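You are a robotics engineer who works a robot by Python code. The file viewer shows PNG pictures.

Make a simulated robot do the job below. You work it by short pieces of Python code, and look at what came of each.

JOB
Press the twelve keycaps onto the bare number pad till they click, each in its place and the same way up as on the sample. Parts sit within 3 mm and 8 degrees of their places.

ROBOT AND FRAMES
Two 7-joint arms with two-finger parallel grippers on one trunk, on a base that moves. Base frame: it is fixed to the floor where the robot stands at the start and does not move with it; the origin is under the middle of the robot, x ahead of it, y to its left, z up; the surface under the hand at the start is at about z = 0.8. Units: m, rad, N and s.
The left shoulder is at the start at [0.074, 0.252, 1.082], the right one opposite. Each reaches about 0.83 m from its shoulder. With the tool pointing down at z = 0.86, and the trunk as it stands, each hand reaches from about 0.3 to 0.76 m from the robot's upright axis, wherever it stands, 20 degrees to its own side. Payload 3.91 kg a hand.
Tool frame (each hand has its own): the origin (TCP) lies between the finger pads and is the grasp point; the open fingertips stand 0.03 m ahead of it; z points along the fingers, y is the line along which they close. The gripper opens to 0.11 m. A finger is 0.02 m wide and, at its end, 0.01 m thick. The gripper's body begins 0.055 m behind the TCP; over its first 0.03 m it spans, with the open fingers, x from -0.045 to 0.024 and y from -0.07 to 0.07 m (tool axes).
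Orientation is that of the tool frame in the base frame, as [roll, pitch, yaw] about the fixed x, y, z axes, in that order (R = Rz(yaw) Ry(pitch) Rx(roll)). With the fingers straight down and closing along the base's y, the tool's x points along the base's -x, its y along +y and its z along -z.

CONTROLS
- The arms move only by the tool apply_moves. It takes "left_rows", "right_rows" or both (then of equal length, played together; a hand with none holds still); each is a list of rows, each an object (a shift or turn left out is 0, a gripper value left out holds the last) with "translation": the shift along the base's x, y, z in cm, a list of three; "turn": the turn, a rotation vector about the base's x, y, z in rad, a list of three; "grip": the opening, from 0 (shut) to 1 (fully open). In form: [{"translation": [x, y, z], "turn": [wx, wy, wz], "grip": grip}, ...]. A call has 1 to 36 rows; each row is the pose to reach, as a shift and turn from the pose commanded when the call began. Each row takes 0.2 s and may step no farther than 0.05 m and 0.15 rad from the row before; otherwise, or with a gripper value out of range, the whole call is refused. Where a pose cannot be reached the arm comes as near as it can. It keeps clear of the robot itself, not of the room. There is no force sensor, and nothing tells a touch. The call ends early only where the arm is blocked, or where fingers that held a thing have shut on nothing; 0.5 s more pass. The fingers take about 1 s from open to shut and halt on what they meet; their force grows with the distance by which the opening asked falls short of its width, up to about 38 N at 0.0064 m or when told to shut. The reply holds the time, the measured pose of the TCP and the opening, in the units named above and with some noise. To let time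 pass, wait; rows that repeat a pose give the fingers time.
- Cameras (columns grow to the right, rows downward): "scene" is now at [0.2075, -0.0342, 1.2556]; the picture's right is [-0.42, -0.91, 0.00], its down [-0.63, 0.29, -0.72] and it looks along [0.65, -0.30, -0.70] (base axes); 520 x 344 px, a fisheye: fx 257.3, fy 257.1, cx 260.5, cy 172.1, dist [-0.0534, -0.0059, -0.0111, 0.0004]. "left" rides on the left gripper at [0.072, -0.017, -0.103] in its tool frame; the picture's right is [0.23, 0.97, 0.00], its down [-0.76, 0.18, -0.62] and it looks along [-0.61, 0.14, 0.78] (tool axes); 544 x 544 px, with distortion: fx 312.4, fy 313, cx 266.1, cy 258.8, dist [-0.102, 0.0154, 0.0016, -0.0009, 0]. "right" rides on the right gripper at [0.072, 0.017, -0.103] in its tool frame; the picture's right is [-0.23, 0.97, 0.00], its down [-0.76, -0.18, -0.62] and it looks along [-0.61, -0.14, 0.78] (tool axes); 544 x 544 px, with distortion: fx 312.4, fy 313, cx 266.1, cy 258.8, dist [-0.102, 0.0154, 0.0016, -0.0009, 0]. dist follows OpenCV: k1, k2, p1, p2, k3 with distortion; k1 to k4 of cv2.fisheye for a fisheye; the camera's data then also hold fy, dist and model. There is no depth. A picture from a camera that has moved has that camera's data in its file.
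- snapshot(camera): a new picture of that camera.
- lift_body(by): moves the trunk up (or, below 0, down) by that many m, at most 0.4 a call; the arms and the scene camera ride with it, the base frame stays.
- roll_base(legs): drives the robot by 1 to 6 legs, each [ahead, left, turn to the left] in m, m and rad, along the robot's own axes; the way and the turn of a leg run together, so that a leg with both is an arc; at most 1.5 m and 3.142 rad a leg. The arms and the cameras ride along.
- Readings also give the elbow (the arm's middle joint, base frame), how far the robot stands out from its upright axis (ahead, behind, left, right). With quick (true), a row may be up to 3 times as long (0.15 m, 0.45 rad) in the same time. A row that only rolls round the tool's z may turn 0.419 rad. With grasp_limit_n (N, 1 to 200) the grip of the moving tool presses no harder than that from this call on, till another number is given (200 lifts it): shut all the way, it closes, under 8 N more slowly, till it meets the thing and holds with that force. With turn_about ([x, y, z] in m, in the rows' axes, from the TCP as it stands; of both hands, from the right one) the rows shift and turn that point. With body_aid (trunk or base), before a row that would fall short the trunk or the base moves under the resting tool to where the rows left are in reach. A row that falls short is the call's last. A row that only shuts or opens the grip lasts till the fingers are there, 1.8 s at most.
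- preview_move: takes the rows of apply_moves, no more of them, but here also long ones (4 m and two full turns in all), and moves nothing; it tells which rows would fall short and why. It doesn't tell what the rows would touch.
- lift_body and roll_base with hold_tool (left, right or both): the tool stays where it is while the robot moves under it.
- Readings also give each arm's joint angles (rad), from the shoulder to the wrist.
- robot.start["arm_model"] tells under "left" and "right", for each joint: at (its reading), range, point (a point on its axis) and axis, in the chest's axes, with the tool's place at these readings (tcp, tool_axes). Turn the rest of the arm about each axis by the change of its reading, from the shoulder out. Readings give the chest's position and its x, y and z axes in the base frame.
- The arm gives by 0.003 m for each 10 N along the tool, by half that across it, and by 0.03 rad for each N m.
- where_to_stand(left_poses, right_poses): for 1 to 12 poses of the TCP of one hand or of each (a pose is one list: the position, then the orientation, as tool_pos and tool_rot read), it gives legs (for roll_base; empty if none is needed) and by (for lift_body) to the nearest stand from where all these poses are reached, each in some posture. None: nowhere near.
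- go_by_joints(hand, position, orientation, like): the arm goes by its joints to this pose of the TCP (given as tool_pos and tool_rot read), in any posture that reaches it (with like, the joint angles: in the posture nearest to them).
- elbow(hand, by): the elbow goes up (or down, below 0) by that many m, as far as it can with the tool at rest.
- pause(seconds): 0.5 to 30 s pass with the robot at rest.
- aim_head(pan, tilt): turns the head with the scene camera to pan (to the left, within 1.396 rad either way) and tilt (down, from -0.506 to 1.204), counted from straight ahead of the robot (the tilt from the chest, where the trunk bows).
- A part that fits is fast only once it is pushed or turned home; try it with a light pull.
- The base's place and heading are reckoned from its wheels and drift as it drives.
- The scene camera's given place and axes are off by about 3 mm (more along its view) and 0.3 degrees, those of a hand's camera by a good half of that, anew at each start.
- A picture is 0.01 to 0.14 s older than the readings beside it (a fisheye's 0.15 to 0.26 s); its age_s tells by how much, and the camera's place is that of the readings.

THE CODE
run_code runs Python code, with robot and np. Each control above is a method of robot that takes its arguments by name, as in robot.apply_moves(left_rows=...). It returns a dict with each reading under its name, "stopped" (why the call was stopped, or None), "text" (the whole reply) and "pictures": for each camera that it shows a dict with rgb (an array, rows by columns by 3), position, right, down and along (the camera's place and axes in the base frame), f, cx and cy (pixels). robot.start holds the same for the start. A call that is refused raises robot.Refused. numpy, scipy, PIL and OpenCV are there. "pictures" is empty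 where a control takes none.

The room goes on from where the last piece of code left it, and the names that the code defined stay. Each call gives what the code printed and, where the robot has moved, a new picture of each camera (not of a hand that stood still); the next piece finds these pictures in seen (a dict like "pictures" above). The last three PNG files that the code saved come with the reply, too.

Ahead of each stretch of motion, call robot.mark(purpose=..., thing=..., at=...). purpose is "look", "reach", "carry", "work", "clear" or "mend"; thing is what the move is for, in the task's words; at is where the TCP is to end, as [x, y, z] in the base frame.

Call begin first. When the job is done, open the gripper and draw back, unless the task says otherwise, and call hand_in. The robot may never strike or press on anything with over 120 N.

Request:
begin()

```text
The code runs in /workdir/runs/start0.
time_s: 0.0
left_tool_pos: [0.3593, -0.0664, 1.1202]
left_tool_rot: [-3.141, -0.001, 3.141]
left_gripper_width: 0.1098
left_joint angles: [2.346, -0.056, -1.093, 1.618, 1.854, -2.011, 1.794]
left_elbow: [0.3912, 0.2085, 1.1721]
right_tool_pos: [0.3398, -0.4924, 1.1301]
right_tool_rot: [3.141, 0.001, 3.141]
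right_gripper_width: 0.1101
right_joint angles: [0.885, 1.957, 0.105, 1.862, 2.077, -1.881, 0.325]
right_elbow: [0.0591, -0.5597, 1.2106]
trunk travel left (down, up): [-0.346, 0.168]
robot x, y, heading: [-0.0019, -0.0031, 0.002]
stands out: [0.456, 0.307, 0.314, 0.633]
chest position: [0.0563, -0.0003, 1.0931]
chest axes: [[0.8572, 0.0, -0.5149], [0.0, 1.0, 0.0], [0.5149, 0.0, 0.8572]]
head pan, tilt: [-0.431, 0.77]
at 0 s; pictures: scene, right, left
```

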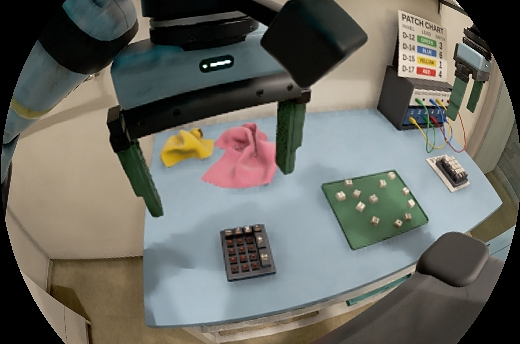

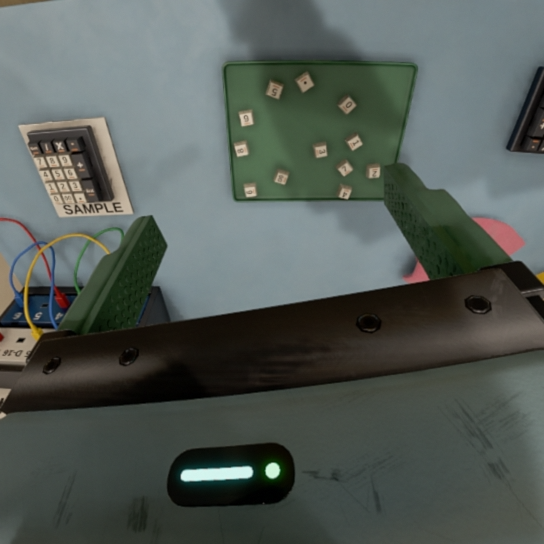

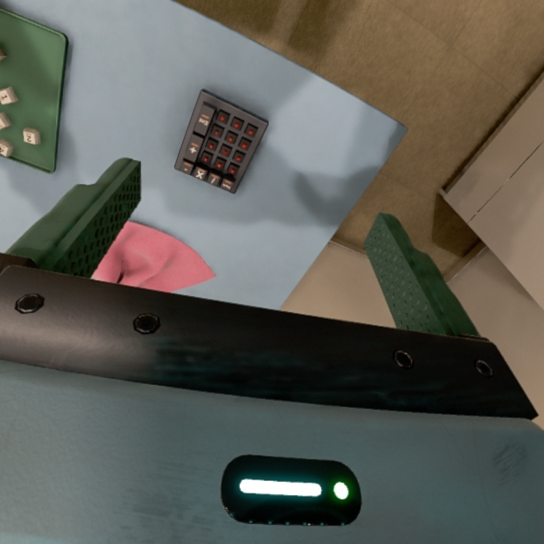

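```python
import cv2, json
from PIL import Image
s=robot.start
print(s.keys())
print(s['text'])
for k,v in s['pictures'].items():
    print(k,{a:(b if a!='rgb' else b.shape) for a,b in v.items()})
print(s['arm_model'])
def crop(p,box,sc,name):
    im=Image.fromarray(p['rgb']).crop(box)
    im=im.resize((im.width*sc,im.height*sc),Image.BICUBIC); im.save(name)
P=s['pictures']
crop(P['right'],(215,50,425,210),5,'a.png')
crop(P['right'],(10,105,145,225),8,'b.png')
crop(P['left'],(160,75,290,205),8,'c.png')
```

```text
dict_keys(['stopped', 'text', 'time_s', 'left_tool_pos', 'left_tool_rot', 'left_gripper_width', 'left_joint angles', 'left_elbow', 'right_tool_pos', 'right_tool_rot', 'right_gripper_width', 'right_joint angles', 'right_elbow', 'trunk travel left (down, up)', 'robot x, y, heading', 'stands out', 'chest position', 'chest axes', 'head pan, tilt', 'pictures', 'arm_model'])
time_s: 0.0
left_tool_pos: [0.3593, -0.0664, 1.1202]
left_tool_rot: [-3.141, -0.001, 3.141]
left_gripper_width: 0.1098
left_joint angles: [2.346, -0.056, -1.093, 1.618, 1.854, -2.011, 1.794]
left_elbow: [0.3912, 0.2085, 1.1721]
right_tool_pos: [0.3398, -0.4924, 1.1301]
right_tool_rot: [3.141, 0.001, 3.141]
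right_gripper_width: 0.1101
right_joint angles: [0.885, 1.957, 0.105, 1.862, 2.077, -1.881, 0.325]
right_elbow: [0.0591, -0.5597, 1.2106]
trunk travel left (down, up): [-0.346, 0.168]
robot x, y, heading: [-0.0019, -0.0031, 0.002]
stands out: [0.456, 0.307, 0.314, 0.633]
chest position: [0.0563, -0.0003, 1.0931]
chest axes: [[0.8572, 0.0, -0.5149], [0.0, 1.0, 0.0], [0.5149, 0.0, 0.8572]]
head pan, tilt: [-0.431, 0.77]
scene {'position': array([ 0.2075, -0.0342,  1.2556]), 'right': array([-0.4175, -0.9087,  0.    ]), 'down': array([-0.632 ,  0.2903, -0.7185]), 'along': array([ 0.6529, -0.3   , -0.6955]), 'f': 257.3, 'cx': 260.5, 'cy': 172.1, 'fy': 257.1, 'dist': array([-0.0534, -0.0059, -0.0111,  0.0004]), 'model': 'fisheye', 'age_s': 0.227, 'rgb': (344, 520, 3)}
right {'position': array([ 0.2659, -0.4758,  1.2346]), 'right': array([ 0.2275,  0.9737, -0.0014]), 'down': array([ 0.7623, -0.1772,  0.6224]), 'along': array([ 0.6059, -0.1427, -0.7827]), 'f': 312.4, 'cx': 266.1, 'cy': 258.8, 'fy': 313.0, 'dist': array([-0.102 ,  0.0154,  0.0016, -0.0009,  0.    ]), 'model': 'radial', 'age_s': 0.076, 'rgb': (544, 544, 3)}
left {'position': array([ 0.2867, -0.0838,  1.2238]), 'right': array([-2.287e-01,  9.735e-01,  8.000e-04]), 'down': array([0.7606, 0.1782, 0.6242]), 'along': array([ 0.6076,  0.1434, -0.7812]), 'f': 312.4, 'cx': 266.1, 'cy': 258.8, 'fy': 313.0, 'dist': array([-0.102 ,  0.0154,  0.0016, -0.0009,  0.    ]), 'model': 'radial', 'age_s': 0.07, 'rgb': (544, 544, 3)}
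{'left': {'at': [2.3466, -0.05568, -1.09188, 1.61792, 1.85371, -2.0101, 1.79472], 'range': [[-1.15192, 2.96706], [-0.40143, 2.56563], [-2.56563, 2.56563], [0.03491, 2.51327], [-2.86234, 2.86234], [-2.00713, 2.00713], [-3.00197, 3.00197]], 'point': [[0.02, 0.182, 0.0], [0.02, 0.252, 0.0], [0.0912, 0.2464, 0.0698], [0.2465, 0.2069, 0.2415], [0.2289, 0.1172, 0.2886], [0.1472, -0.0671, 0.3431], [0.1755, -0.0671, 0.2959]], 'axis': [[0.0, -1.0, 0.0], [-0.7003, 0.0, 0.7139], [-0.7128, 0.0557, -0.6992], [0.6031, -0.4601, -0.6515], [0.3912, 0.8825, -0.2611], [-0.8358, 0.2219, -0.5021], [-0.515, 0.0, 0.8572]], 'slides': [False, False, False, False, False, False, False], 'tcp': [0.245, -0.0671, 0.1802], 'tool_axes': [[-0.8572, -0.0002, -0.515], [-0.0002, 1.0, -0.0001], [0.515, 0.0, -0.8572]]}, 'right': {'at': [0.88488, 1.95582, 0.10402, 1.86244, 2.07624, -1.88181, 0.32498], 'range': [[-1.15192, 2.96706], [-0.40143, 2.56563], [-2.56563, 2.56563], [0.03491, 2.51327], [-2.86234, 2.86234], [-2.00713, 2.00713], [-3.00197, 3.00197]], 'point': [[0.02, -0.182, 0.0], [0.02, -0.252, 0.0], [-0.009, -0.3445, 0.0238], [-0.0601, -0.5593, 0.1041], [-0.0031, -0.5557, 0.1896], [0.1255, -0.4922, 0.3414], [0.1539, -0.4922, 0.2943]], 'axis': [[0.0, -1.0, 0.0], [-0.6334, 0.0, -0.7738], [-0.2906, -0.9268, 0.2379], [-0.779, 0.3736, 0.5036], [0.6157, 0.3038, 0.727], [0.2735, -0.9477, 0.1644], [0.5151, -0.0001, -0.8571]], 'slides': [False, False, False, False, False, False, False], 'tcp': [0.2234, -0.4922, 0.1786], 'tool_axes': [[-0.8571, 0.0001, -0.5151], [0.0001, 1.0, 0.0], [0.5151, -0.0001, -0.8571]]}}
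at 0 s; pictures: a.png, b.png, c.png
```

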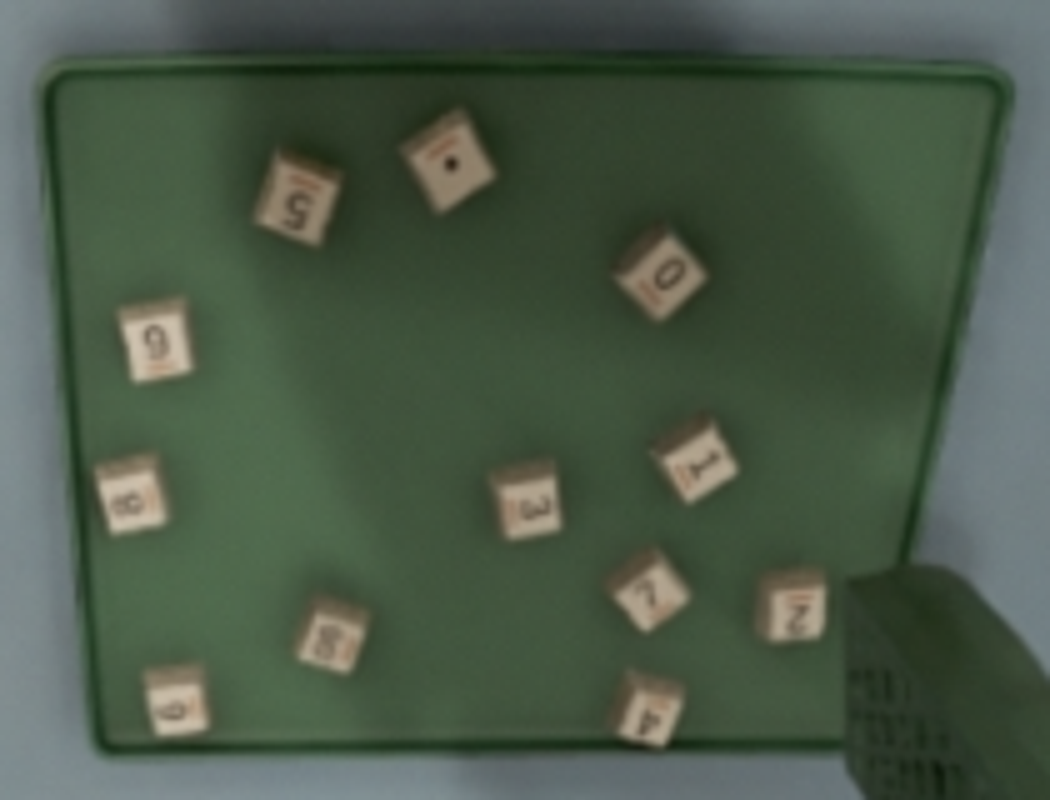

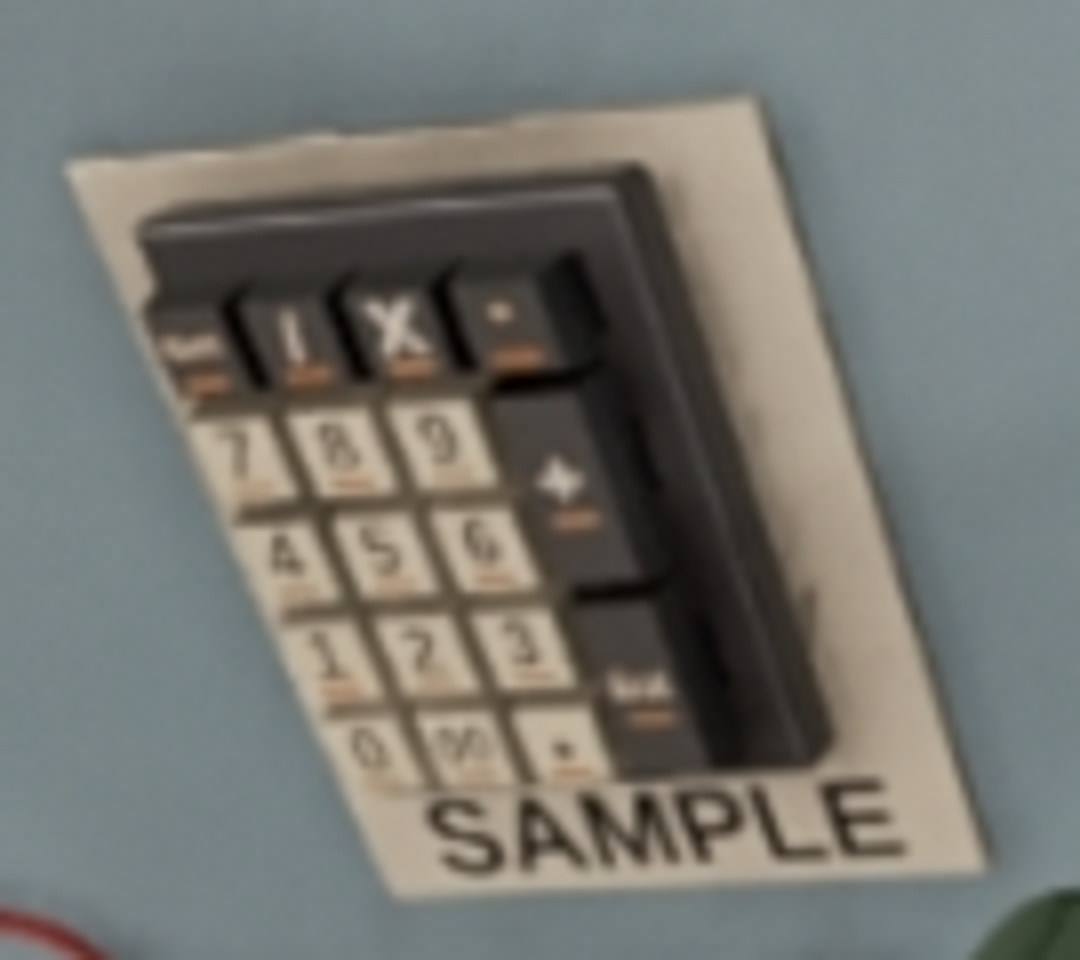

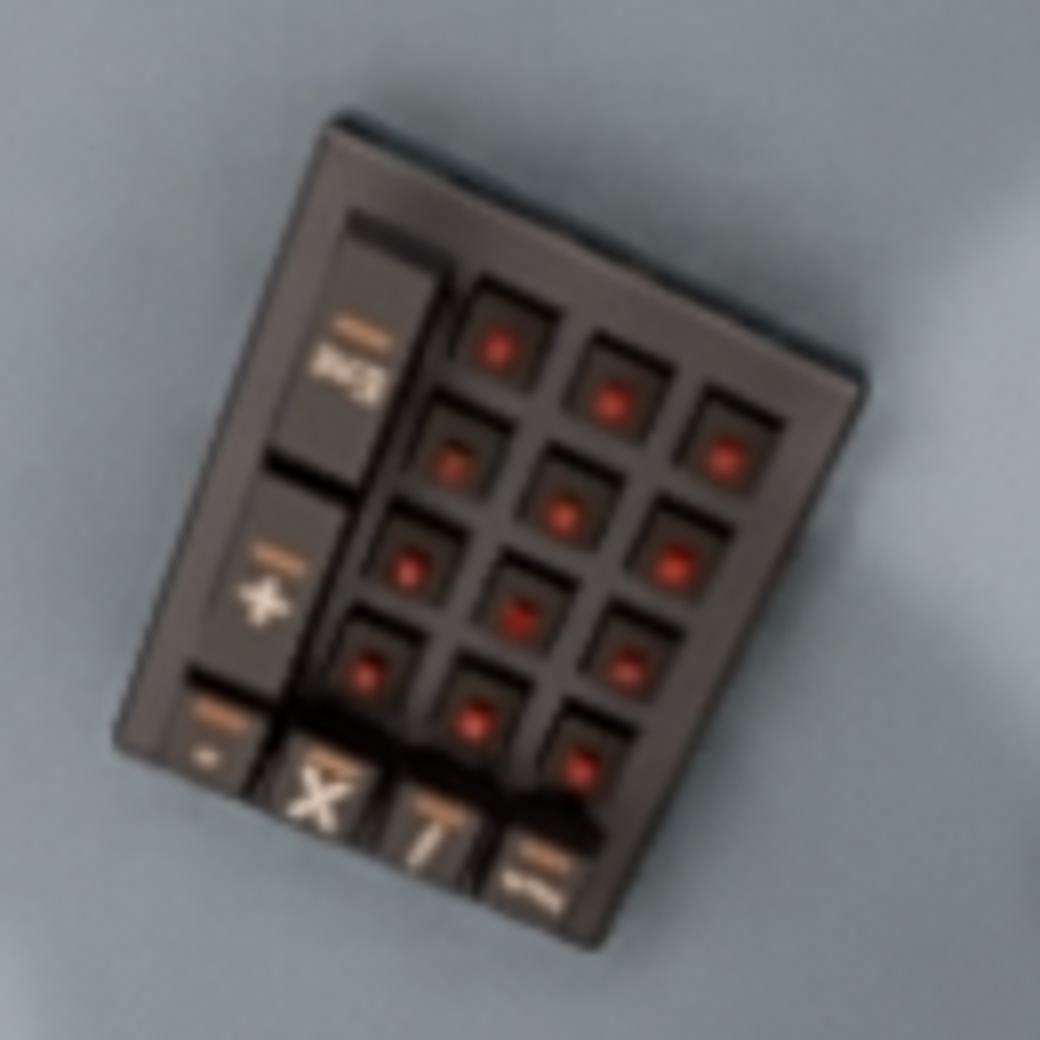

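```python
from scipy.spatial.transform import Rotation as Rot
from scipy.optimize import least_squares
def Kof(p): return np.array([[p['f'],0,p['cx']],[0,p.get('fy',p['f']),p['cy']],[0,0,1.]])
def Rof(p):
    M=np.array([p['right'],p['down'],p['along']],float)
    u,_,vt=np.linalg.svd(M); return u@vt
def proj(p,X):
    X=np.asarray(X,float); sh=X.shape[:-1]
    c=(X.reshape(-1,3)-p['position'])@Rof(p).T
    d=np.array(p['dist'],float)
    x=c[:,0]/c[:,2]; y=c[:,1]/c[:,2]
    if p['model']=='fisheye':
        r=np.hypot(x,y)+1e-12; t=np.arctan(r); td=t*(1+d[0]*t**2+d[1]*t**4+d[2]*t**6+d[3]*t**8)
        xd=x*td/r; yd=y*td/r
    else:
        r2=x*x+y*y; k=1+d[0]*r2+d[1]*r2**2+d[4]*r2**3
        xd=x*k+2*d[2]*x*y+d[3]*(r2+2*x*x); yd=y*k+d[2]*(r2+2*y*y)+2*d[3]*x*y
    return np.stack([p['f']*xd+p['cx'],p['fy']*yd+p['cy']],-1).reshape(sh+(2,))
def ray(p,uv):
    uv=np.asarray(uv,float).reshape(-1,1,2)
    if p['model']=='fisheye': n=cv2.fisheye.undistortPoints(uv,Kof(p),np.array(p['dist'],float))
    else: n=cv2.undistortPointsIter(uv,Kof(p),np.array(p['dist'],float),None,None,(3,50,1e-9))
    n=n.reshape(-1,2); v=np.c_[n,np.ones(len(n))]@Rof(p)
    return v/np.linalg.norm(v,axis=1,keepdims=True)
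def onz(p,uv,z):
    v=ray(p,uv); t=(z-p['position'][2])/v[:,2]
    return np.squeeze(p['position']+v*t[:,None])
def tri(obs):
    A=np.zeros((3,3));b=np.zeros(3)
    for p,uv in obs:
        v=ray(p,uv)[0]; M=np.eye(3)-np.outer(v,v); A+=M; b+=M@p['position']
    X=np.linalg.solve(A,b); return X,[np.round(proj(p,X)-uv,1) for p,uv in obs]
def ortho(p,c,z,half,res,name=None,ang=0.):
    # up = direction ang (0: +x), left = +90deg
    n=int(round(2*half/res)); i=(np.arange(n)-(n-1)/2)*res
    U,V=np.meshgrid(i,i)
    e1=np.array([np.cos(ang),np.sin(ang)]); e2=np.array([np.sin(ang),-np.cos(ang)])
    X=np.stack([c[0]-V*e1[0]+U*e2[0],c[1]-V*e1[1]+U*e2[1],np.full_like(U,z)],-1)
    uv=proj(p,X).astype(np.float32)
    im=cv2.remap(p['rgb'],uv[...,0],uv[...,1],cv2.INTER_CUBIC)
    if name: Image.fromarray(np.clip(im,0,255).astype(np.uint8)).save(name)
    return im
def avgsnap(cam,n=6):
    ps=[robot.snapshot(camera=cam)['pictures'][cam] for _ in range(n)]
    p=dict(ps[-1]); p['rgb']=np.round(np.mean([q['rgb'] for q in ps],0)).astype(np.uint8)
    for k in ['position','right','down','along']: p[k]=np.mean([q[k] for q in ps],0)
    p['sd']=np.std([q['position'] for q in ps],0)
    return p
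r=robot.snapshot(camera='right'); print(r['text'], r.keys())
S0={c:avgsnap(c) for c in ['scene','left','right']}
for c in S0: print(c,S0[c]['position'],S0[c]['sd'],S0[c]['along'])
crop(S0['scene'],(205,150,485,290),5,'a.png')
crop(S0['left'],(0,0,130,190),6,'b.png')
crop(S0['right'],(215,50,425,210),6,'c.png')
```

```text
taken dict_keys(['stopped', 'text', 'taken', 'pictures'])
scene [ 0.2075 -0.0342  1.2556] [0. 0. 0.] [ 0.6529 -0.3    -0.6955]
left [ 0.2867 -0.0838  1.2238] [0. 0. 0.] [ 0.6076  0.1434 -0.7812]
right [ 0.2659 -0.4758  1.2346] [0.00000000e+00 0.00000000e+00 2.22044605e-16] [ 0.6059 -0.1427 -0.7827]
at 0 s; pictures: a.png, b.png, c.png
```

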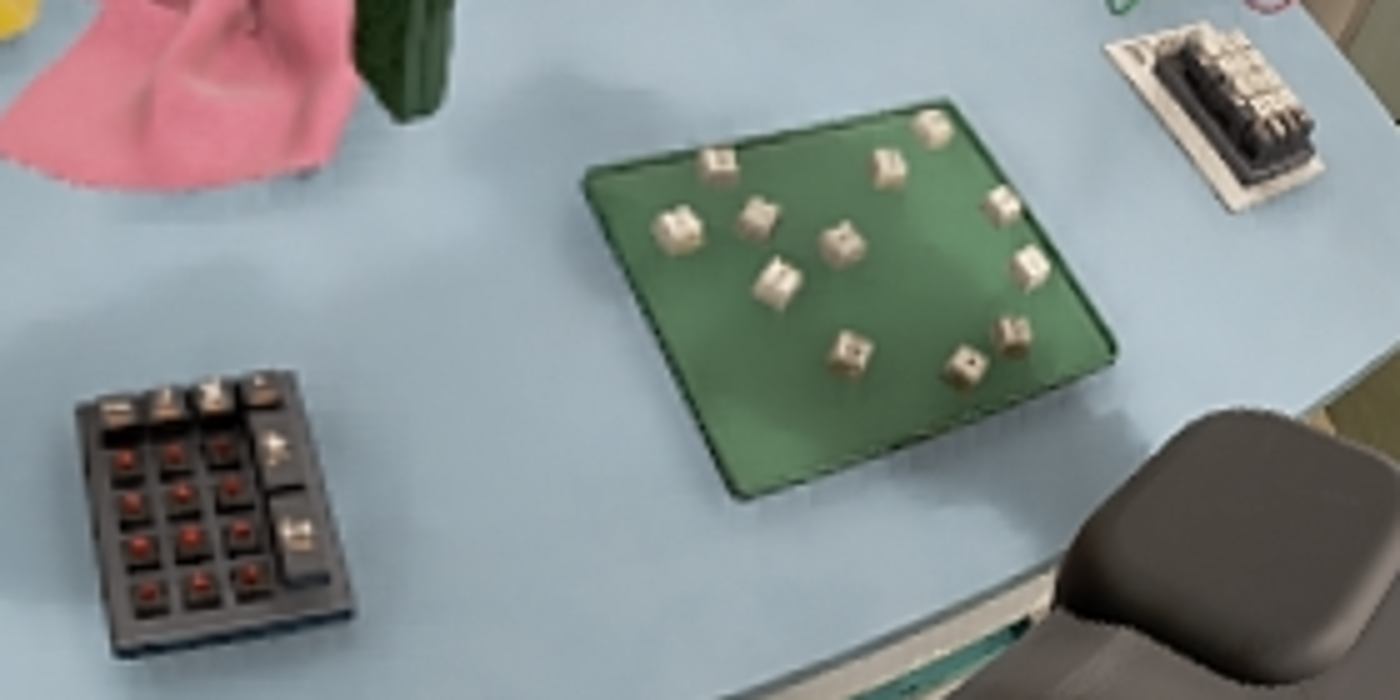

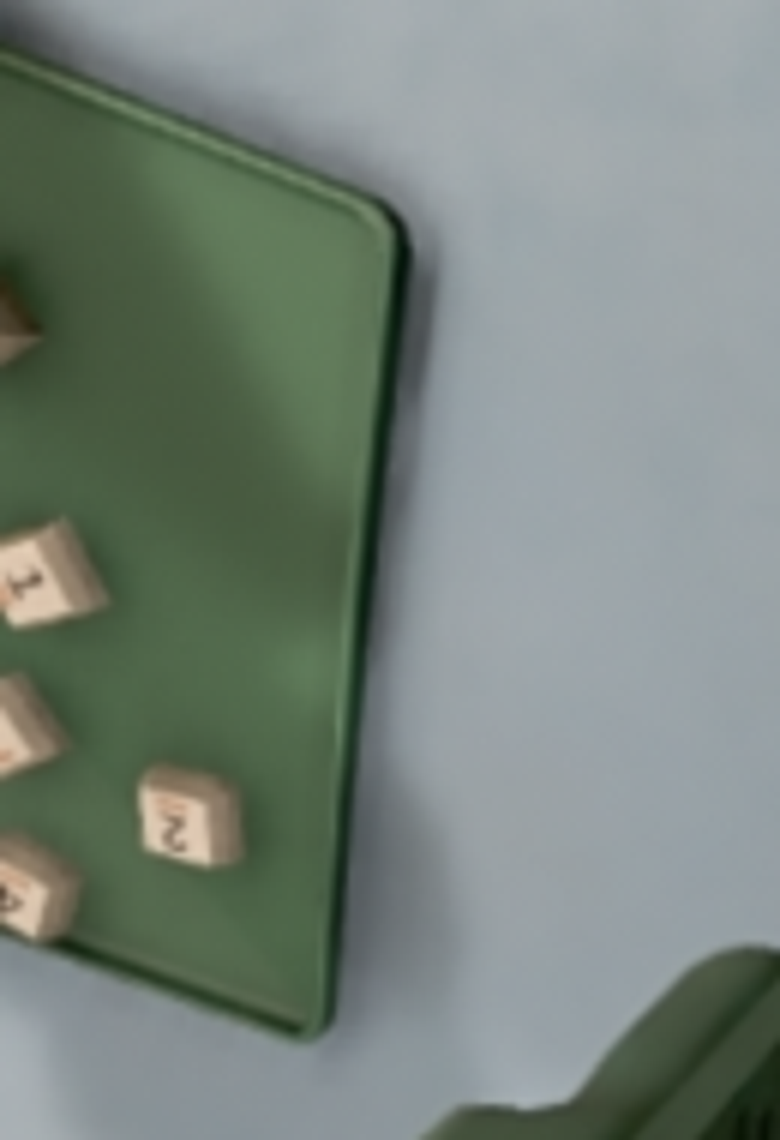

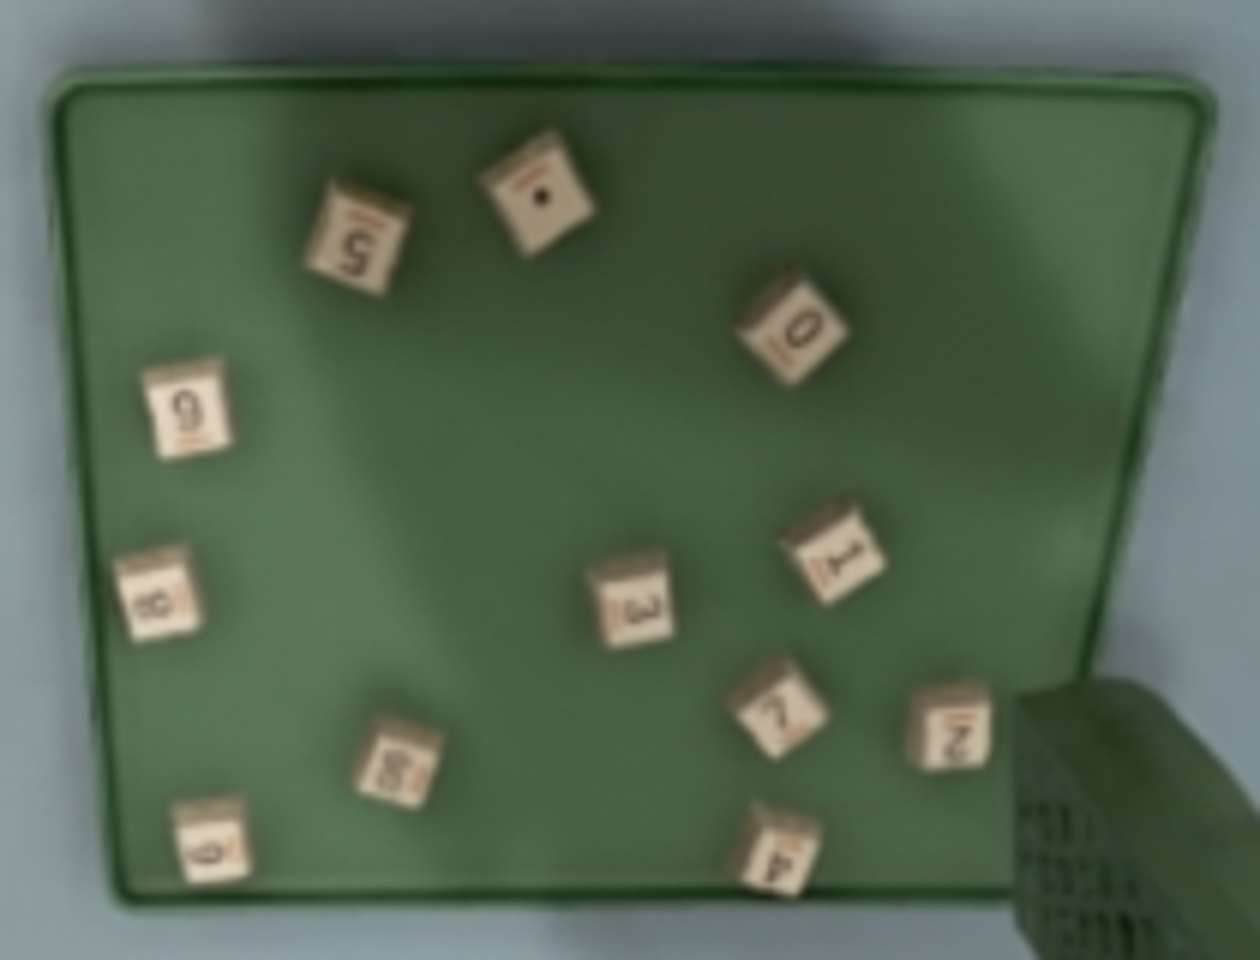

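```python
L,Rr,Sc=S0['left'],S0['right'],S0['scene']
f=lambda o,p,s:np.array(o)+np.array(p)/s-0.5
print('2',tri([(L,f((0,0),(178,826),6)),(Rr,f((215,50),(956,738),6))]), )
print('2',tri([(L,f((0,0),(178,826),6)),(Rr,f((215,50),(956,738),6)),(Sc,f((205,150),(680,222),5))]))
print('1',tri([(L,f((0,0),(24,582),6)),(Rr,f((215,50),(842,560),6))]))
print('tray corner',tri([(L,f((0,0),(392,212),6)),(Rr,f((215,50),(1208,86),6))]))
for a,b in [((728,458),(148,595)),((498,348),(251,574)),((582,768),(125,460)),((367,675),(224,449))]:
    print('stem',tri([(L,f((160,75),a,8)),(Sc,f((205,150),b,5))]))
ortho(Rr,(0.42,-0.44),0.812,0.15,0.0003,'a.png')
ortho(L,(0.42,-0.12),0.82,0.08,0.00016,'b.png')
ortho(Rr,(0.36,-0.8),0.83,0.08,0.00016,'c.png',np.pi)
```

```text
2 (array([ 0.47059988, -0.36687851,  0.81817399]), [array([ 0. , -0.1]), array([0. , 0.1])])
2 (array([ 0.47272982, -0.36596945,  0.81602192]), [array([1.9, 1. ]), array([0.3, 0.7]), array([1.3, 0.3])])
1 (array([ 0.42145809, -0.39098464,  0.81952639]), [array([-0. ,  0.1]), array([-0. , -0.1])])
tray corner (array([ 0.34060452, -0.30733557,  0.81110546]), [array([-0. ,  0.3]), array([-0. , -0.3])])
stem (array([ 0.40887634, -0.07424139,  0.81017362]), [array([1. , 1.1]), array([0.9, 0.2])])
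stem (array([ 0.39746959, -0.11219789,  0.81957139]), [array([1.4, 1.3]), array([1.2, 0.2])])
stem (array([ 0.46470083, -0.08775803,  0.81654267]), [array([1.2, 1.3]), array([1.2, 0.3])])
stem (array([ 0.46007496, -0.12740302,  0.80627338]), [array([1., 1.]), array([0.9, 0.2])])
at 0 s; pictures: a.png, b.png, c.png
```

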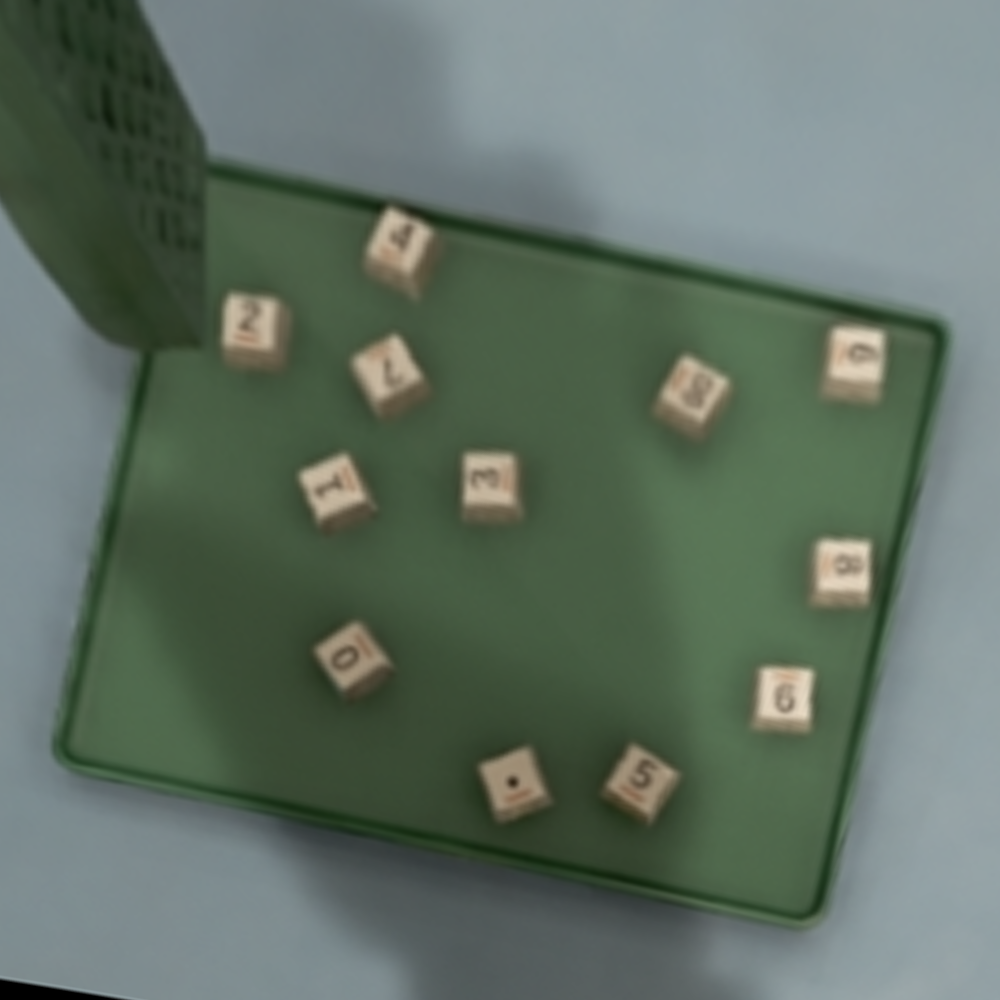

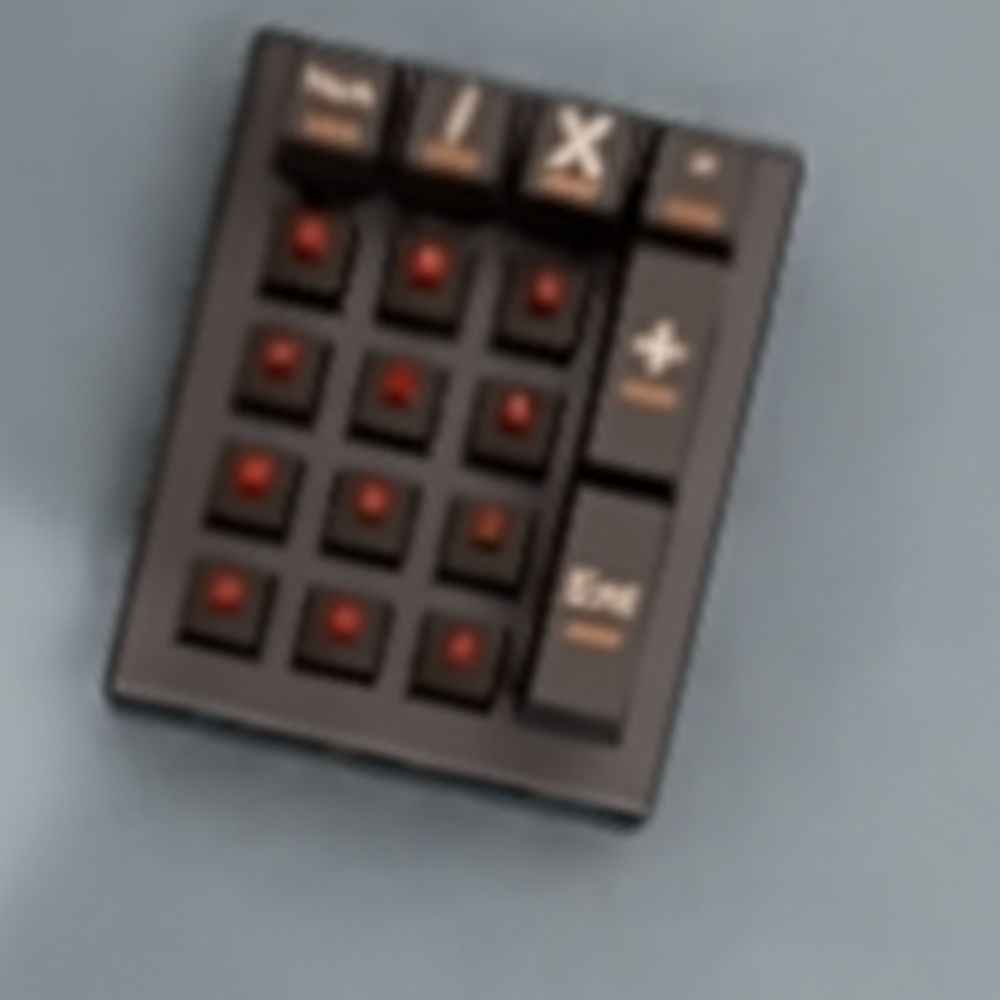

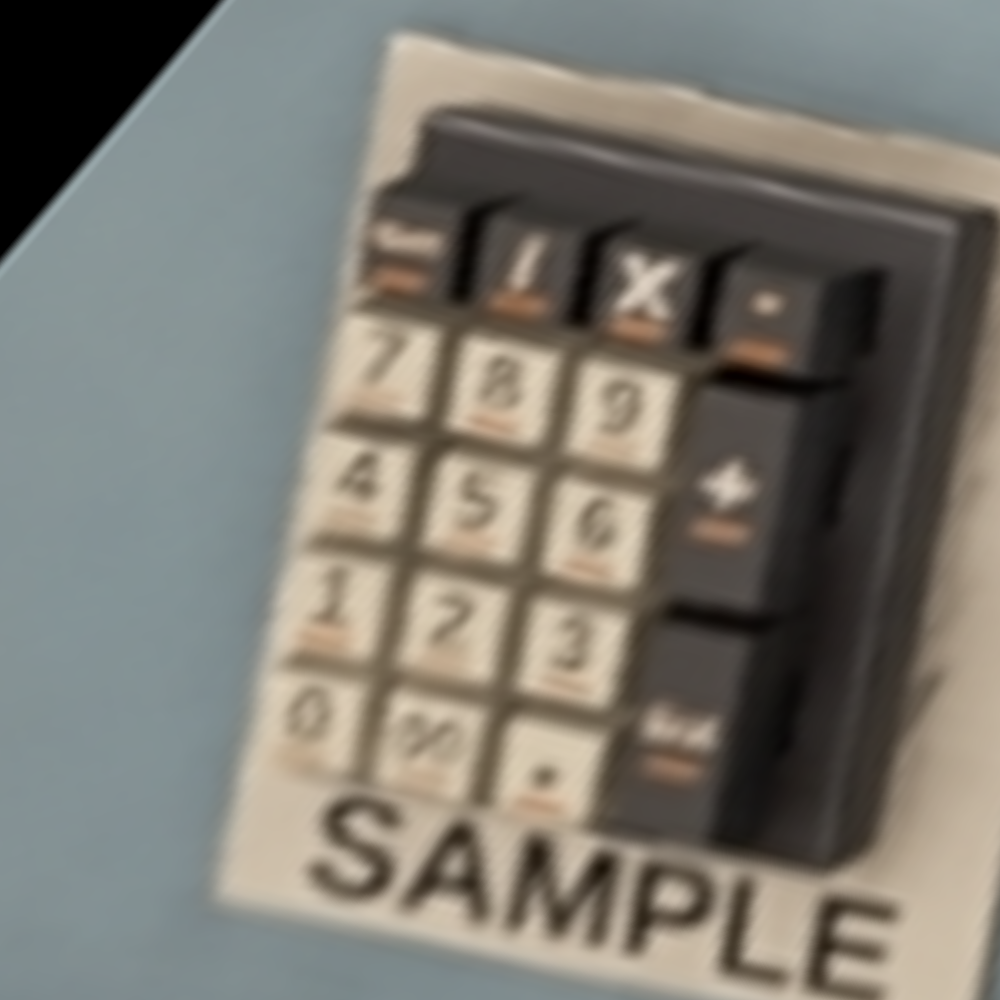

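```python
print('table corner',onz(L,(407,128),0.8),onz(L,(282,305),0.8),onz(L,(180,2),0.8),'cloth',onz(L,(216,276),0.8),onz(L,(130,222),0.8))
AM=s['arm_model']
def fk(side,q,st=s):
    m=AM[side]; R=np.eye(3); t=np.zeros(3); pts=[]
    for i in range(7):
        a=np.array(m['axis'][i]); a/=np.linalg.norm(a); p=np.array(m['point'][i])
        pts.append(R@p+t)
        Ri=Rot.from_rotvec(a*(q[i]-m['at'][i])).as_matrix()
        t=R@(p-Ri@p)+t; R=R@Ri
    C=np.array(st['chest axes']).T; c=np.array(st['chest position'])
    return c+C@(R@np.array(m['tcp'])+t), C@R@np.array(m['tool_axes']).T, [c+C@p for p in pts]
print(fk('right',s['right_joint angles']))
print(fk('left',s['left_joint angles']))
R0=np.diag([-1.,1,-1])
def Ry(deg): return Rot.from_euler('z',deg,degrees=True).as_matrix()@R0
p0=np.array(s['right_tool_pos'])
for name,pos in [('pad',(0.43,-0.10,0.87)),('tray',(0.42,-0.47,0.85))]:
  for yaw in [-193,-150,-103,-13,77,120,167]:
    d=(np.array(pos)-p0)*100
    rows=[{'translation':list(d),'turn':[0,0,0]}]+[{'translation':list(d),'turn':[0,0,np.radians(yaw)*k/4]} for k in range(1,5)]
    r=robot.preview_move(right_rows=rows); print(name,yaw,r['text'][:400])
```

```text
table corner [0.35412919 0.12704011 0.8       ] [0.7225069  0.05118362 0.8       ] [ 0.2853879  -0.18091776  0.8       ] cloth [ 0.67601496 -0.08566572  0.8       ] [ 0.59225737 -0.23758444  0.8       ]
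(array([ 0.3398374 , -0.4923624 ,  1.13179621]), array([[-9.99929188e-01,  2.89752197e-04,  1.95223466e-03],
       [ 3.03729576e-04,  9.99999950e-01, -2.11458799e-04],
       [-1.95228884e-03, -1.62400580e-04, -9.99929212e-01]]), [array([ 0.073444, -0.1823  ,  1.082802]), array([ 0.073444, -0.2523  ,  1.082802]), array([ 0.06079877, -0.34475567,  1.11823667]), array([ 0.05823344, -0.55943785,  1.21364387]), array([ 0.15106682, -0.55583017,  1.25769211]), array([ 0.33941471, -0.49234121,  1.32175664]), array([ 0.33960252, -0.49234736,  1.2667596 ])])
(array([ 0.35907541, -0.0672784 ,  1.12088777]), array([[-9.99964960e-01,  7.42130456e-04, -4.70836165e-04],
       [ 7.64104294e-04,  9.99997483e-01,  2.11235612e-03],
       [ 4.72451068e-04,  2.12917669e-03, -9.99963002e-01]]), [array([0.073444, 0.1817  , 1.082802]), array([0.073444, 0.2517  , 1.082802]), array([0.1704288 , 0.24606809, 1.10591508]), array([0.39199434, 0.2064787 , 1.17296733]), array([0.40117328, 0.11671949, 1.22229353]), array([ 0.3592242 , -0.06767978,  1.31088239]), array([ 0.35914905, -0.06756351,  1.25585104])])
pad -193 right hand would fall short: row 1, 2, 3, 4, 5 (row 1: joint 2 at its end (1 is at the shoulder); short by 0.009 m and 0.0 rad; another posture of the arm reaches the last pose; with body_aid the robot looks for a place from which the rows are in reach)
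pad -150 right hand would fall short: row 1, 2, 3, 4, 5 (row 1: joint 2 at its end (1 is at the shoulder); short by 0.009 m and 0.0 rad; another posture of the arm reaches the last pose; with body_aid the robot looks for a place from which the rows are in reach)
pad -103 right hand would fall short: row 1, 2, 3, 4, 5 (row 1: joint 2 at its end (1 is at the shoulder); short by 0.009 m and 0.0 rad; another posture of the arm reaches the last pose; with body_aid the robot looks for a place from which the rows are in reach)
pad -13 right hand would fall short: row 1, 2, 3, 4, 5 (row 1: joint 2 at its end (1 is at the shoulder); short by 0.009 m and 0.0 rad; another posture of the arm reaches the last pose; with body_aid the robot looks for a place from which the rows are in reach)
pad 77 right hand would fall short: row 1, 2, 3, 4, 5 (row 1: joint 2 at its end (1 is at the shoulder); short by 0.009 m and 0.0 rad; another posture of the arm reaches the last pose; with body_aid the robot looks for a place from which the rows are in reach)
pad 120 right hand would fall short: row 1, 2, 3, 4, 5 (row 1: joint 2 at its end (1 is at the shoulder); short by 0.009 m and 0.0 rad; another posture of the arm reaches the last pose; with body_aid the robot looks for a place from which the rows are in reach)
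pad 167 right hand would fall short: row 1, 2, 3, 4, 5 (row 1: joint 2 at its end (1 is at the shoulder); short by 0.009 m and 0.0 rad; another posture of the arm reaches the last pose; with body_aid the robot looks for a place from which the rows are in reach)
tray -193 right hand would fall short: row 5 (row 5: joint 2, 7 at its end (1 is at the shoulder); short by 0.001 m and 0.262 rad; another posture of the arm reaches the last pose; with body_aid the robot looks for a place from which the rows are in reach)
tray -150 every row is in reach
tray -103 every row is in reach
tray -13 every row is in reach
tray 77 every row is in reach
tray 120 every row is in reach
tray 167 every row is in reach
at 0 s; pictures: scene
```

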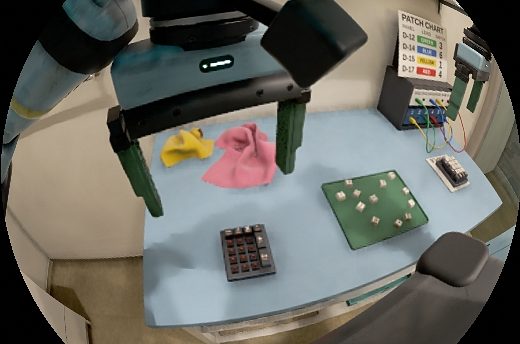

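```python
def ik(side,pos,R,q0,st=s,w=0.003):
    lo,hi=np.array(AM[side]['range']).T
    q0=np.clip(q0,lo+1e-3,hi-1e-3)
    def res(q):
        p,Rq,_=fk(side,q,st)
        return np.r_[(p-pos),0.3*Rot.from_matrix(Rq@R.T).as_rotvec(),w*(q-q0)]
    o=least_squares(res,q0,bounds=(lo,hi))
    return o.x,np.linalg.norm(o.fun[:6])
np.set_printoptions(precision=4,suppress=True,linewidth=160)
q=np.array(s['right_joint angles'])
for pos in [(0.42,-0.47,0.85),(0.43,-0.3,0.9),(0.43,-0.10,0.87)]:
    q,e=ik('right',np.array(pos),Ry(-13),q); print(pos,q,e,fk('right',q)[2][3])
rng=np.random.default_rng(0); lo,hi=np.array(AM['right']['range']).T
for i in range(8):
    q,e=ik('right',np.array((0.43,-0.10,0.87)),Ry(-13),rng.uniform(lo,hi),w=0.001); print(q,round(e,4),fk('right',q)[2][3])
way=[(0.42,-0.47,0.85),(0.42,-0.47,0.9),(0.43,-0.3,0.9),(0.43,-0.2,0.9),(0.43,-0.1,0.9),(0.41,-0.07,0.86)]
print(robot.preview_move(right_rows=[{'translation':list((np.array(p)-p0)*100)} for p in way])['text'])
```

```text
(0.42, -0.47, 0.85) [ 0.8851  1.3246 -0.3086  1.9412  1.37   -1.6952  0.6642] 6.634342915485899e-05 [ 0.1307 -0.5729  1.0078]
(0.43, -0.3, 0.9) [ 1.399   0.9573 -0.6705  2.1428  1.3759 -2.0071  1.1891] 7.450107723832359e-05 [ 0.2453 -0.5138  0.9654]
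(0.43, -0.1, 0.87) [ 1.5841  0.4463 -1.0446  2.0332  1.2372 -2.0071  1.6123] 4.094233254103214e-05 [ 0.3501 -0.3726  0.939 ]
[ 2.8912  0.0914 -2.5656  2.0329  2.2768 -0.6184  1.3641] 0.0 [ 0.3279 -0.2665  1.299 ]
[ 2.7181 -0.4014  2.5656  1.805  -2.0071 -1.1472 -0.7291] 0.1893 [ 0.3447 -0.1373  1.2404]
[ 2.7181 -0.4014  2.5656  1.8049 -2.0071 -1.1472 -0.7291] 0.1893 [ 0.3447 -0.1373  1.2404]
[-1.0909  2.5656  1.5678  2.046   1.5077 -1.5531  1.6974] 0.005 [ 0.3683 -0.4085  1.0646]
[ 0.6037 -0.2177  0.1623  2.2569 -2.8623  2.0071  3.002 ] 0.2319 [ 0.1234 -0.1852  0.7593]
[-1.0919  2.5656  1.5687  2.0462 -1.6346  1.5536 -1.444 ] 0.0051 [ 0.3683 -0.4085  1.0644]
[ 1.752   0.514  -1.2376  2.0329 -1.7914  1.8381 -1.4779] 0.0 [ 0.3612 -0.3914  0.9851]
[ 2.3964  0.4964 -1.9646  2.0329 -1.4522  1.2352 -1.4477] 0.0 [ 0.3702 -0.3865  1.1577]
right hand would fall short: row 5, 6 (row 5: joint 2 at its end (1 is at the shoulder); short by 0.011 m and 0.0 rad; another posture of the arm reaches the last pose; with body_aid the robot looks for a place from which the rows are in reach)
at 0 s; pictures: scene
```

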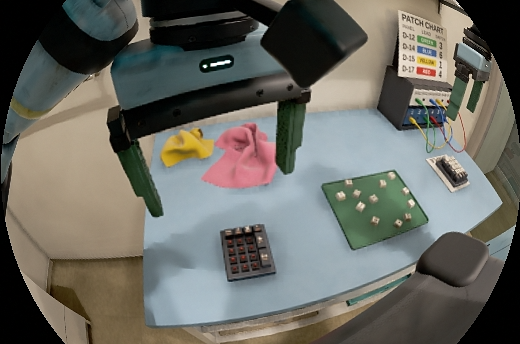

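```python
def ik_ez(side,pos,R,q0,ez,st=s):
    def res(q):
        p,Rq,pts=fk(side,q,st)
        return np.r_[(p-pos),0.3*Rot.from_matrix(Rq@R.T).as_rotvec(),0.3*(pts[3][2]-ez),0.0005*(q-q0)]
    o=least_squares(res,q0); return o.x,np.linalg.norm(o.fun[:7])
for pos in [(0.46,-0.085,0.87),(0.40,-0.075,0.87),(0.47,-0.367,0.85),(0.42,-0.44,0.85),(0.42,-0.44,0.93),(0.335,-0.48,0.85),(0.36,-0.525,0.85),(0.46,-0.545,0.85)]:
    print(pos)
    for ez in [0.96,1.0,1.04,1.08,1.14]:
        q,e=ik_ez('right',np.array(pos),Ry(-13),np.array([1.3,1.0,-0.7,2,1.4,-1.7,1.1]),ez); print('  ',ez,q.round(2),round(e,4),fk('right',q)[2][3].round(3))
poses=[[0.46,-0.085,0.87,np.pi,0,np.pi-0.23],[0.40,-0.075,0.92,np.pi,0,np.pi-0.23],[0.335,-0.48,0.845,np.pi,0,np.pi-0.5],[0.46,-0.545,0.845,np.pi,0,np.pi-1.6]]
print(robot.where_to_stand(right_poses=poses)['text'])
```

```text
(0.46, -0.085, 0.87)
   0.96 [ 1.67  0.41 -1.12  1.9   1.25 -1.93  1.56] 0.0 [ 0.365 -0.361  0.96 ]
   1.0 [ 1.82  0.46 -1.29  1.9   1.36 -1.79  1.6 ] 0.0 [ 0.373 -0.375  1.   ]
   1.04 [ 1.96  0.49 -1.46  1.9   1.46 -1.65  1.63] 0.0 [ 0.378 -0.382  1.04 ]
   1.08 [ 2.11  0.49 -1.64  1.9   1.55 -1.51  1.64] 0.0 [ 0.381 -0.383  1.08 ]
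   1.14 [ 2.33  0.45 -1.89  1.9   1.69 -1.3   1.63] 0.0 [ 0.38  -0.372  1.14 ]
(0.4, -0.075, 0.87)
   0.96 [ 1.67  0.43 -1.18  2.1   1.31 -1.93  1.77] 0.0 [ 0.363 -0.365  0.96 ]
   1.0 [ 1.82  0.47 -1.34  2.1   1.39 -1.78  1.8 ] 0.0 [ 0.372 -0.377  1.   ]
   1.04 [ 1.96  0.49 -1.49  2.1   1.46 -1.65  1.82] 0.0 [ 0.378 -0.382  1.04 ]
   1.08 [ 2.11  0.49 -1.64  2.1   1.53 -1.51  1.83] 0.0 [ 0.381 -0.383  1.08 ]
   1.14 [ 2.32  0.45 -1.87  2.1   1.64 -1.3   1.83] 0.0 [ 0.38  -0.373  1.14 ]
(0.47, -0.367, 0.85)
   0.96 [ 1.28  1.02 -0.64  1.93  1.25 -1.86  0.89] 0.0 [ 0.219 -0.527  0.96 ]
   1.0 [ 1.48  1.12 -0.92  1.93  1.35 -1.72  0.93] 0.0 [ 0.219 -0.542  1.   ]
   1.04 [ 1.77  1.18 -1.29  1.93  1.44 -1.58  0.95] 0.0 [ 0.221 -0.549  1.04 ]
   1.08 [ 2.12  1.19 -1.71  1.93  1.53 -1.44  0.97] 0.0 [ 0.225 -0.55   1.08 ]
   1.14 [ 2.57  1.11 -2.28  1.93  1.66 -1.23  0.96] 0.0 [ 0.234 -0.54   1.14 ]
(0.42, -0.44, 0.85)
   0.96 [ 0.86  1.16 -0.19  2.    1.27 -1.86  0.72] 0.0 [ 0.145 -0.555  0.96 ]
   1.0 [ 0.97  1.29 -0.4   2.    1.36 -1.72  0.76] 0.0 [ 0.142 -0.569  1.   ]
   1.04 [ 1.31  1.4  -0.82  2.    1.44 -1.58  0.78] 0.0 [ 0.143 -0.576  1.04 ]
   1.08 [ 2.14  1.44 -1.73  2.    1.52 -1.45  0.79] 0.0 [ 0.147 -0.578  1.08 ]
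   1.14 [-0.17  1.83  0.45  2.    1.64 -1.23  0.79] 0.0 [ 0.159 -0.57   1.14 ]
(0.42, -0.44, 0.93)
   0.96 [ 1.06  1.08 -0.11  2.    1.33 -2.14  0.75] 0.0 [ 0.178 -0.545  0.96 ]
   1.0 [ 1.13  1.23 -0.28  2.    1.44 -1.98  0.78] 0.0 [ 0.164 -0.563  1.   ]
   1.04 [ 1.34  1.36 -0.59  2.    1.53 -1.84  0.79] 0.0 [ 0.154 -0.574  1.04 ]
   1.08 [ 1.96  1.44 -1.29  2.    1.61 -1.7   0.79] 0.0 [ 0.147 -0.578  1.08 ]
   1.14 [-0.06  1.78  0.6   2.    1.73 -1.49  0.77] 0.0 [ 0.143 -0.574  1.14 ]
(0.335, -0.48, 0.85)
   0.96 [ 0.13  1.15  0.54  2.18  1.3  -1.86  0.6 ] 0.0 [ 0.048 -0.562  0.96 ]
   1.0 [-6.36  1.26  6.93  2.18  1.37 -1.72  0.64] 0.0001 [ 0.044 -0.575  1.   ]
   1.04 [ 2.72  1.79 -2.23  2.18  1.43 -1.58  0.66] 0.0 [ 0.044 -0.582  1.04 ]
   1.08 [ 2.08  1.74 -1.69  2.18  1.49 -1.45  0.68] 0.0 [ 0.048 -0.585  1.08 ]
   1.14 [ 1.1   1.8  -0.84  2.18  1.58 -1.24  0.68] 0.0 [ 0.061 -0.581  1.14 ]
(0.36, -0.525, 0.85)
   0.96 [ 0.25  1.16  0.47  2.    1.26 -1.86  0.45] 0.0 [ 0.064 -0.563  0.96 ]
   1.0 [ 0.05  1.28  0.56  2.    1.36 -1.72  0.49] 0.0 [ 0.058 -0.576  1.   ]
   1.04 [ 2.84  1.76 -2.34  2.    1.44 -1.58  0.51] 0.0 [ 0.057 -0.583  1.04 ]
   1.08 [ 2.08  1.7  -1.68  2.    1.52 -1.44  0.53] 0.0 [ 0.06  -0.586  1.08 ]
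   1.14 [ 0.95  1.79 -0.7   2.    1.64 -1.23  0.52] 0.0 [ 0.073 -0.582  1.14 ]
(0.46, -0.545, 0.85)
   0.96 [ 0.97  1.12 -0.16  1.61  1.16 -1.87  0.34] 0.0 [ 0.162 -0.55   0.96 ]
   1.0 [ 1.08  1.26 -0.41  1.61  1.31 -1.73  0.39] 0.0 [ 0.155 -0.566  1.   ]
   1.04 [ 1.4   1.37 -0.86  1.61  1.44 -1.58  0.42] 0.0 [ 0.153 -0.574  1.04 ]
   1.08 [ 2.13  1.41 -1.72  1.61  1.57 -1.44  0.43] 0.0 [ 0.156 -0.576  1.08 ]
   1.14 [-0.25  1.86  0.46  1.61  1.77 -1.22  0.4 ] 0.0 [ 0.169 -0.567  1.14 ]
legs: []
by: 0.1
at 0 s; pictures: scene
```

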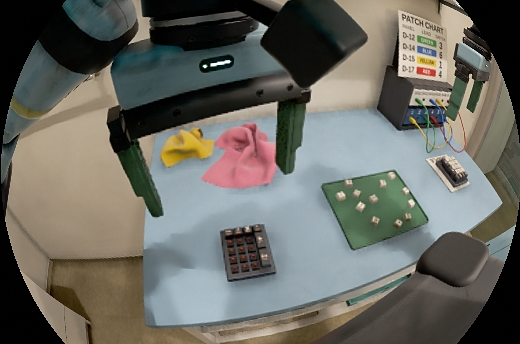

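```python
robot.mark(purpose='reach',thing='keycaps',at=list(s['right_tool_pos']))
st=robot.lift_body(by=0.1,hold_tool='both'); print(st['text'])
p0=np.array(st['right_tool_pos'])
way=[(0.46,-0.54,0.9),(0.46,-0.54,0.85),(0.42,-0.47,0.9),(0.43,-0.3,0.9),(0.43,-0.2,0.9),(0.43,-0.1,0.9),(0.41,-0.07,0.86),(0.41,-0.07,0.9),(0.335,-0.48,0.9),(0.335,-0.48,0.85),(0.335,-0.48,0.9),(0.43,-0.1,0.9)]
print(robot.preview_move(right_rows=[{'translation':list((np.array(p)-p0)*100)} for p in way])['text'])
```

```text
time_s: 2.2
left_tool_pos: [0.3602, -0.0685, 1.1201]
left_tool_rot: [-3.141, -0.002, 3.141]
left_gripper_width: 0.1098
left_joint angles: [2.03, 0.017, -1.288, 1.726, 1.709, -1.836, 1.74]
left_elbow: [0.3807, 0.2302, 1.2254]
right_tool_pos: [0.34, -0.4927, 1.1296]
right_tool_rot: [3.141, -0.001, 3.141]
right_gripper_width: 0.1101
right_joint angles: [0.785, 1.772, -0.14, 1.986, 1.857, -1.751, 0.386]
right_elbow: [0.0506, -0.5774, 1.2555]
trunk travel left (down, up): [-0.446, 0.068]
robot x, y, heading: [-0.0019, -0.0031, 0.002]
stands out: [0.442, 0.28, 0.314, 0.649]
chest position: [0.0314, 0.0005, 1.1951]
chest axes: [[0.9321, 0.0, -0.3622], [0.0, 1.0, 0.0], [0.3622, 0.0, 0.9321]]
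head pan, tilt: [-0.431, 0.77]
right hand would fall short: row 8, 9, 10, 11, 12 (row 8: the arm would meet the other arm; short by 0.029 m and 0.0 rad; another posture of the arm reaches the last pose; with body_aid the robot looks for a place from which the rows are in reach)
at 2 s; pictures: scene
```

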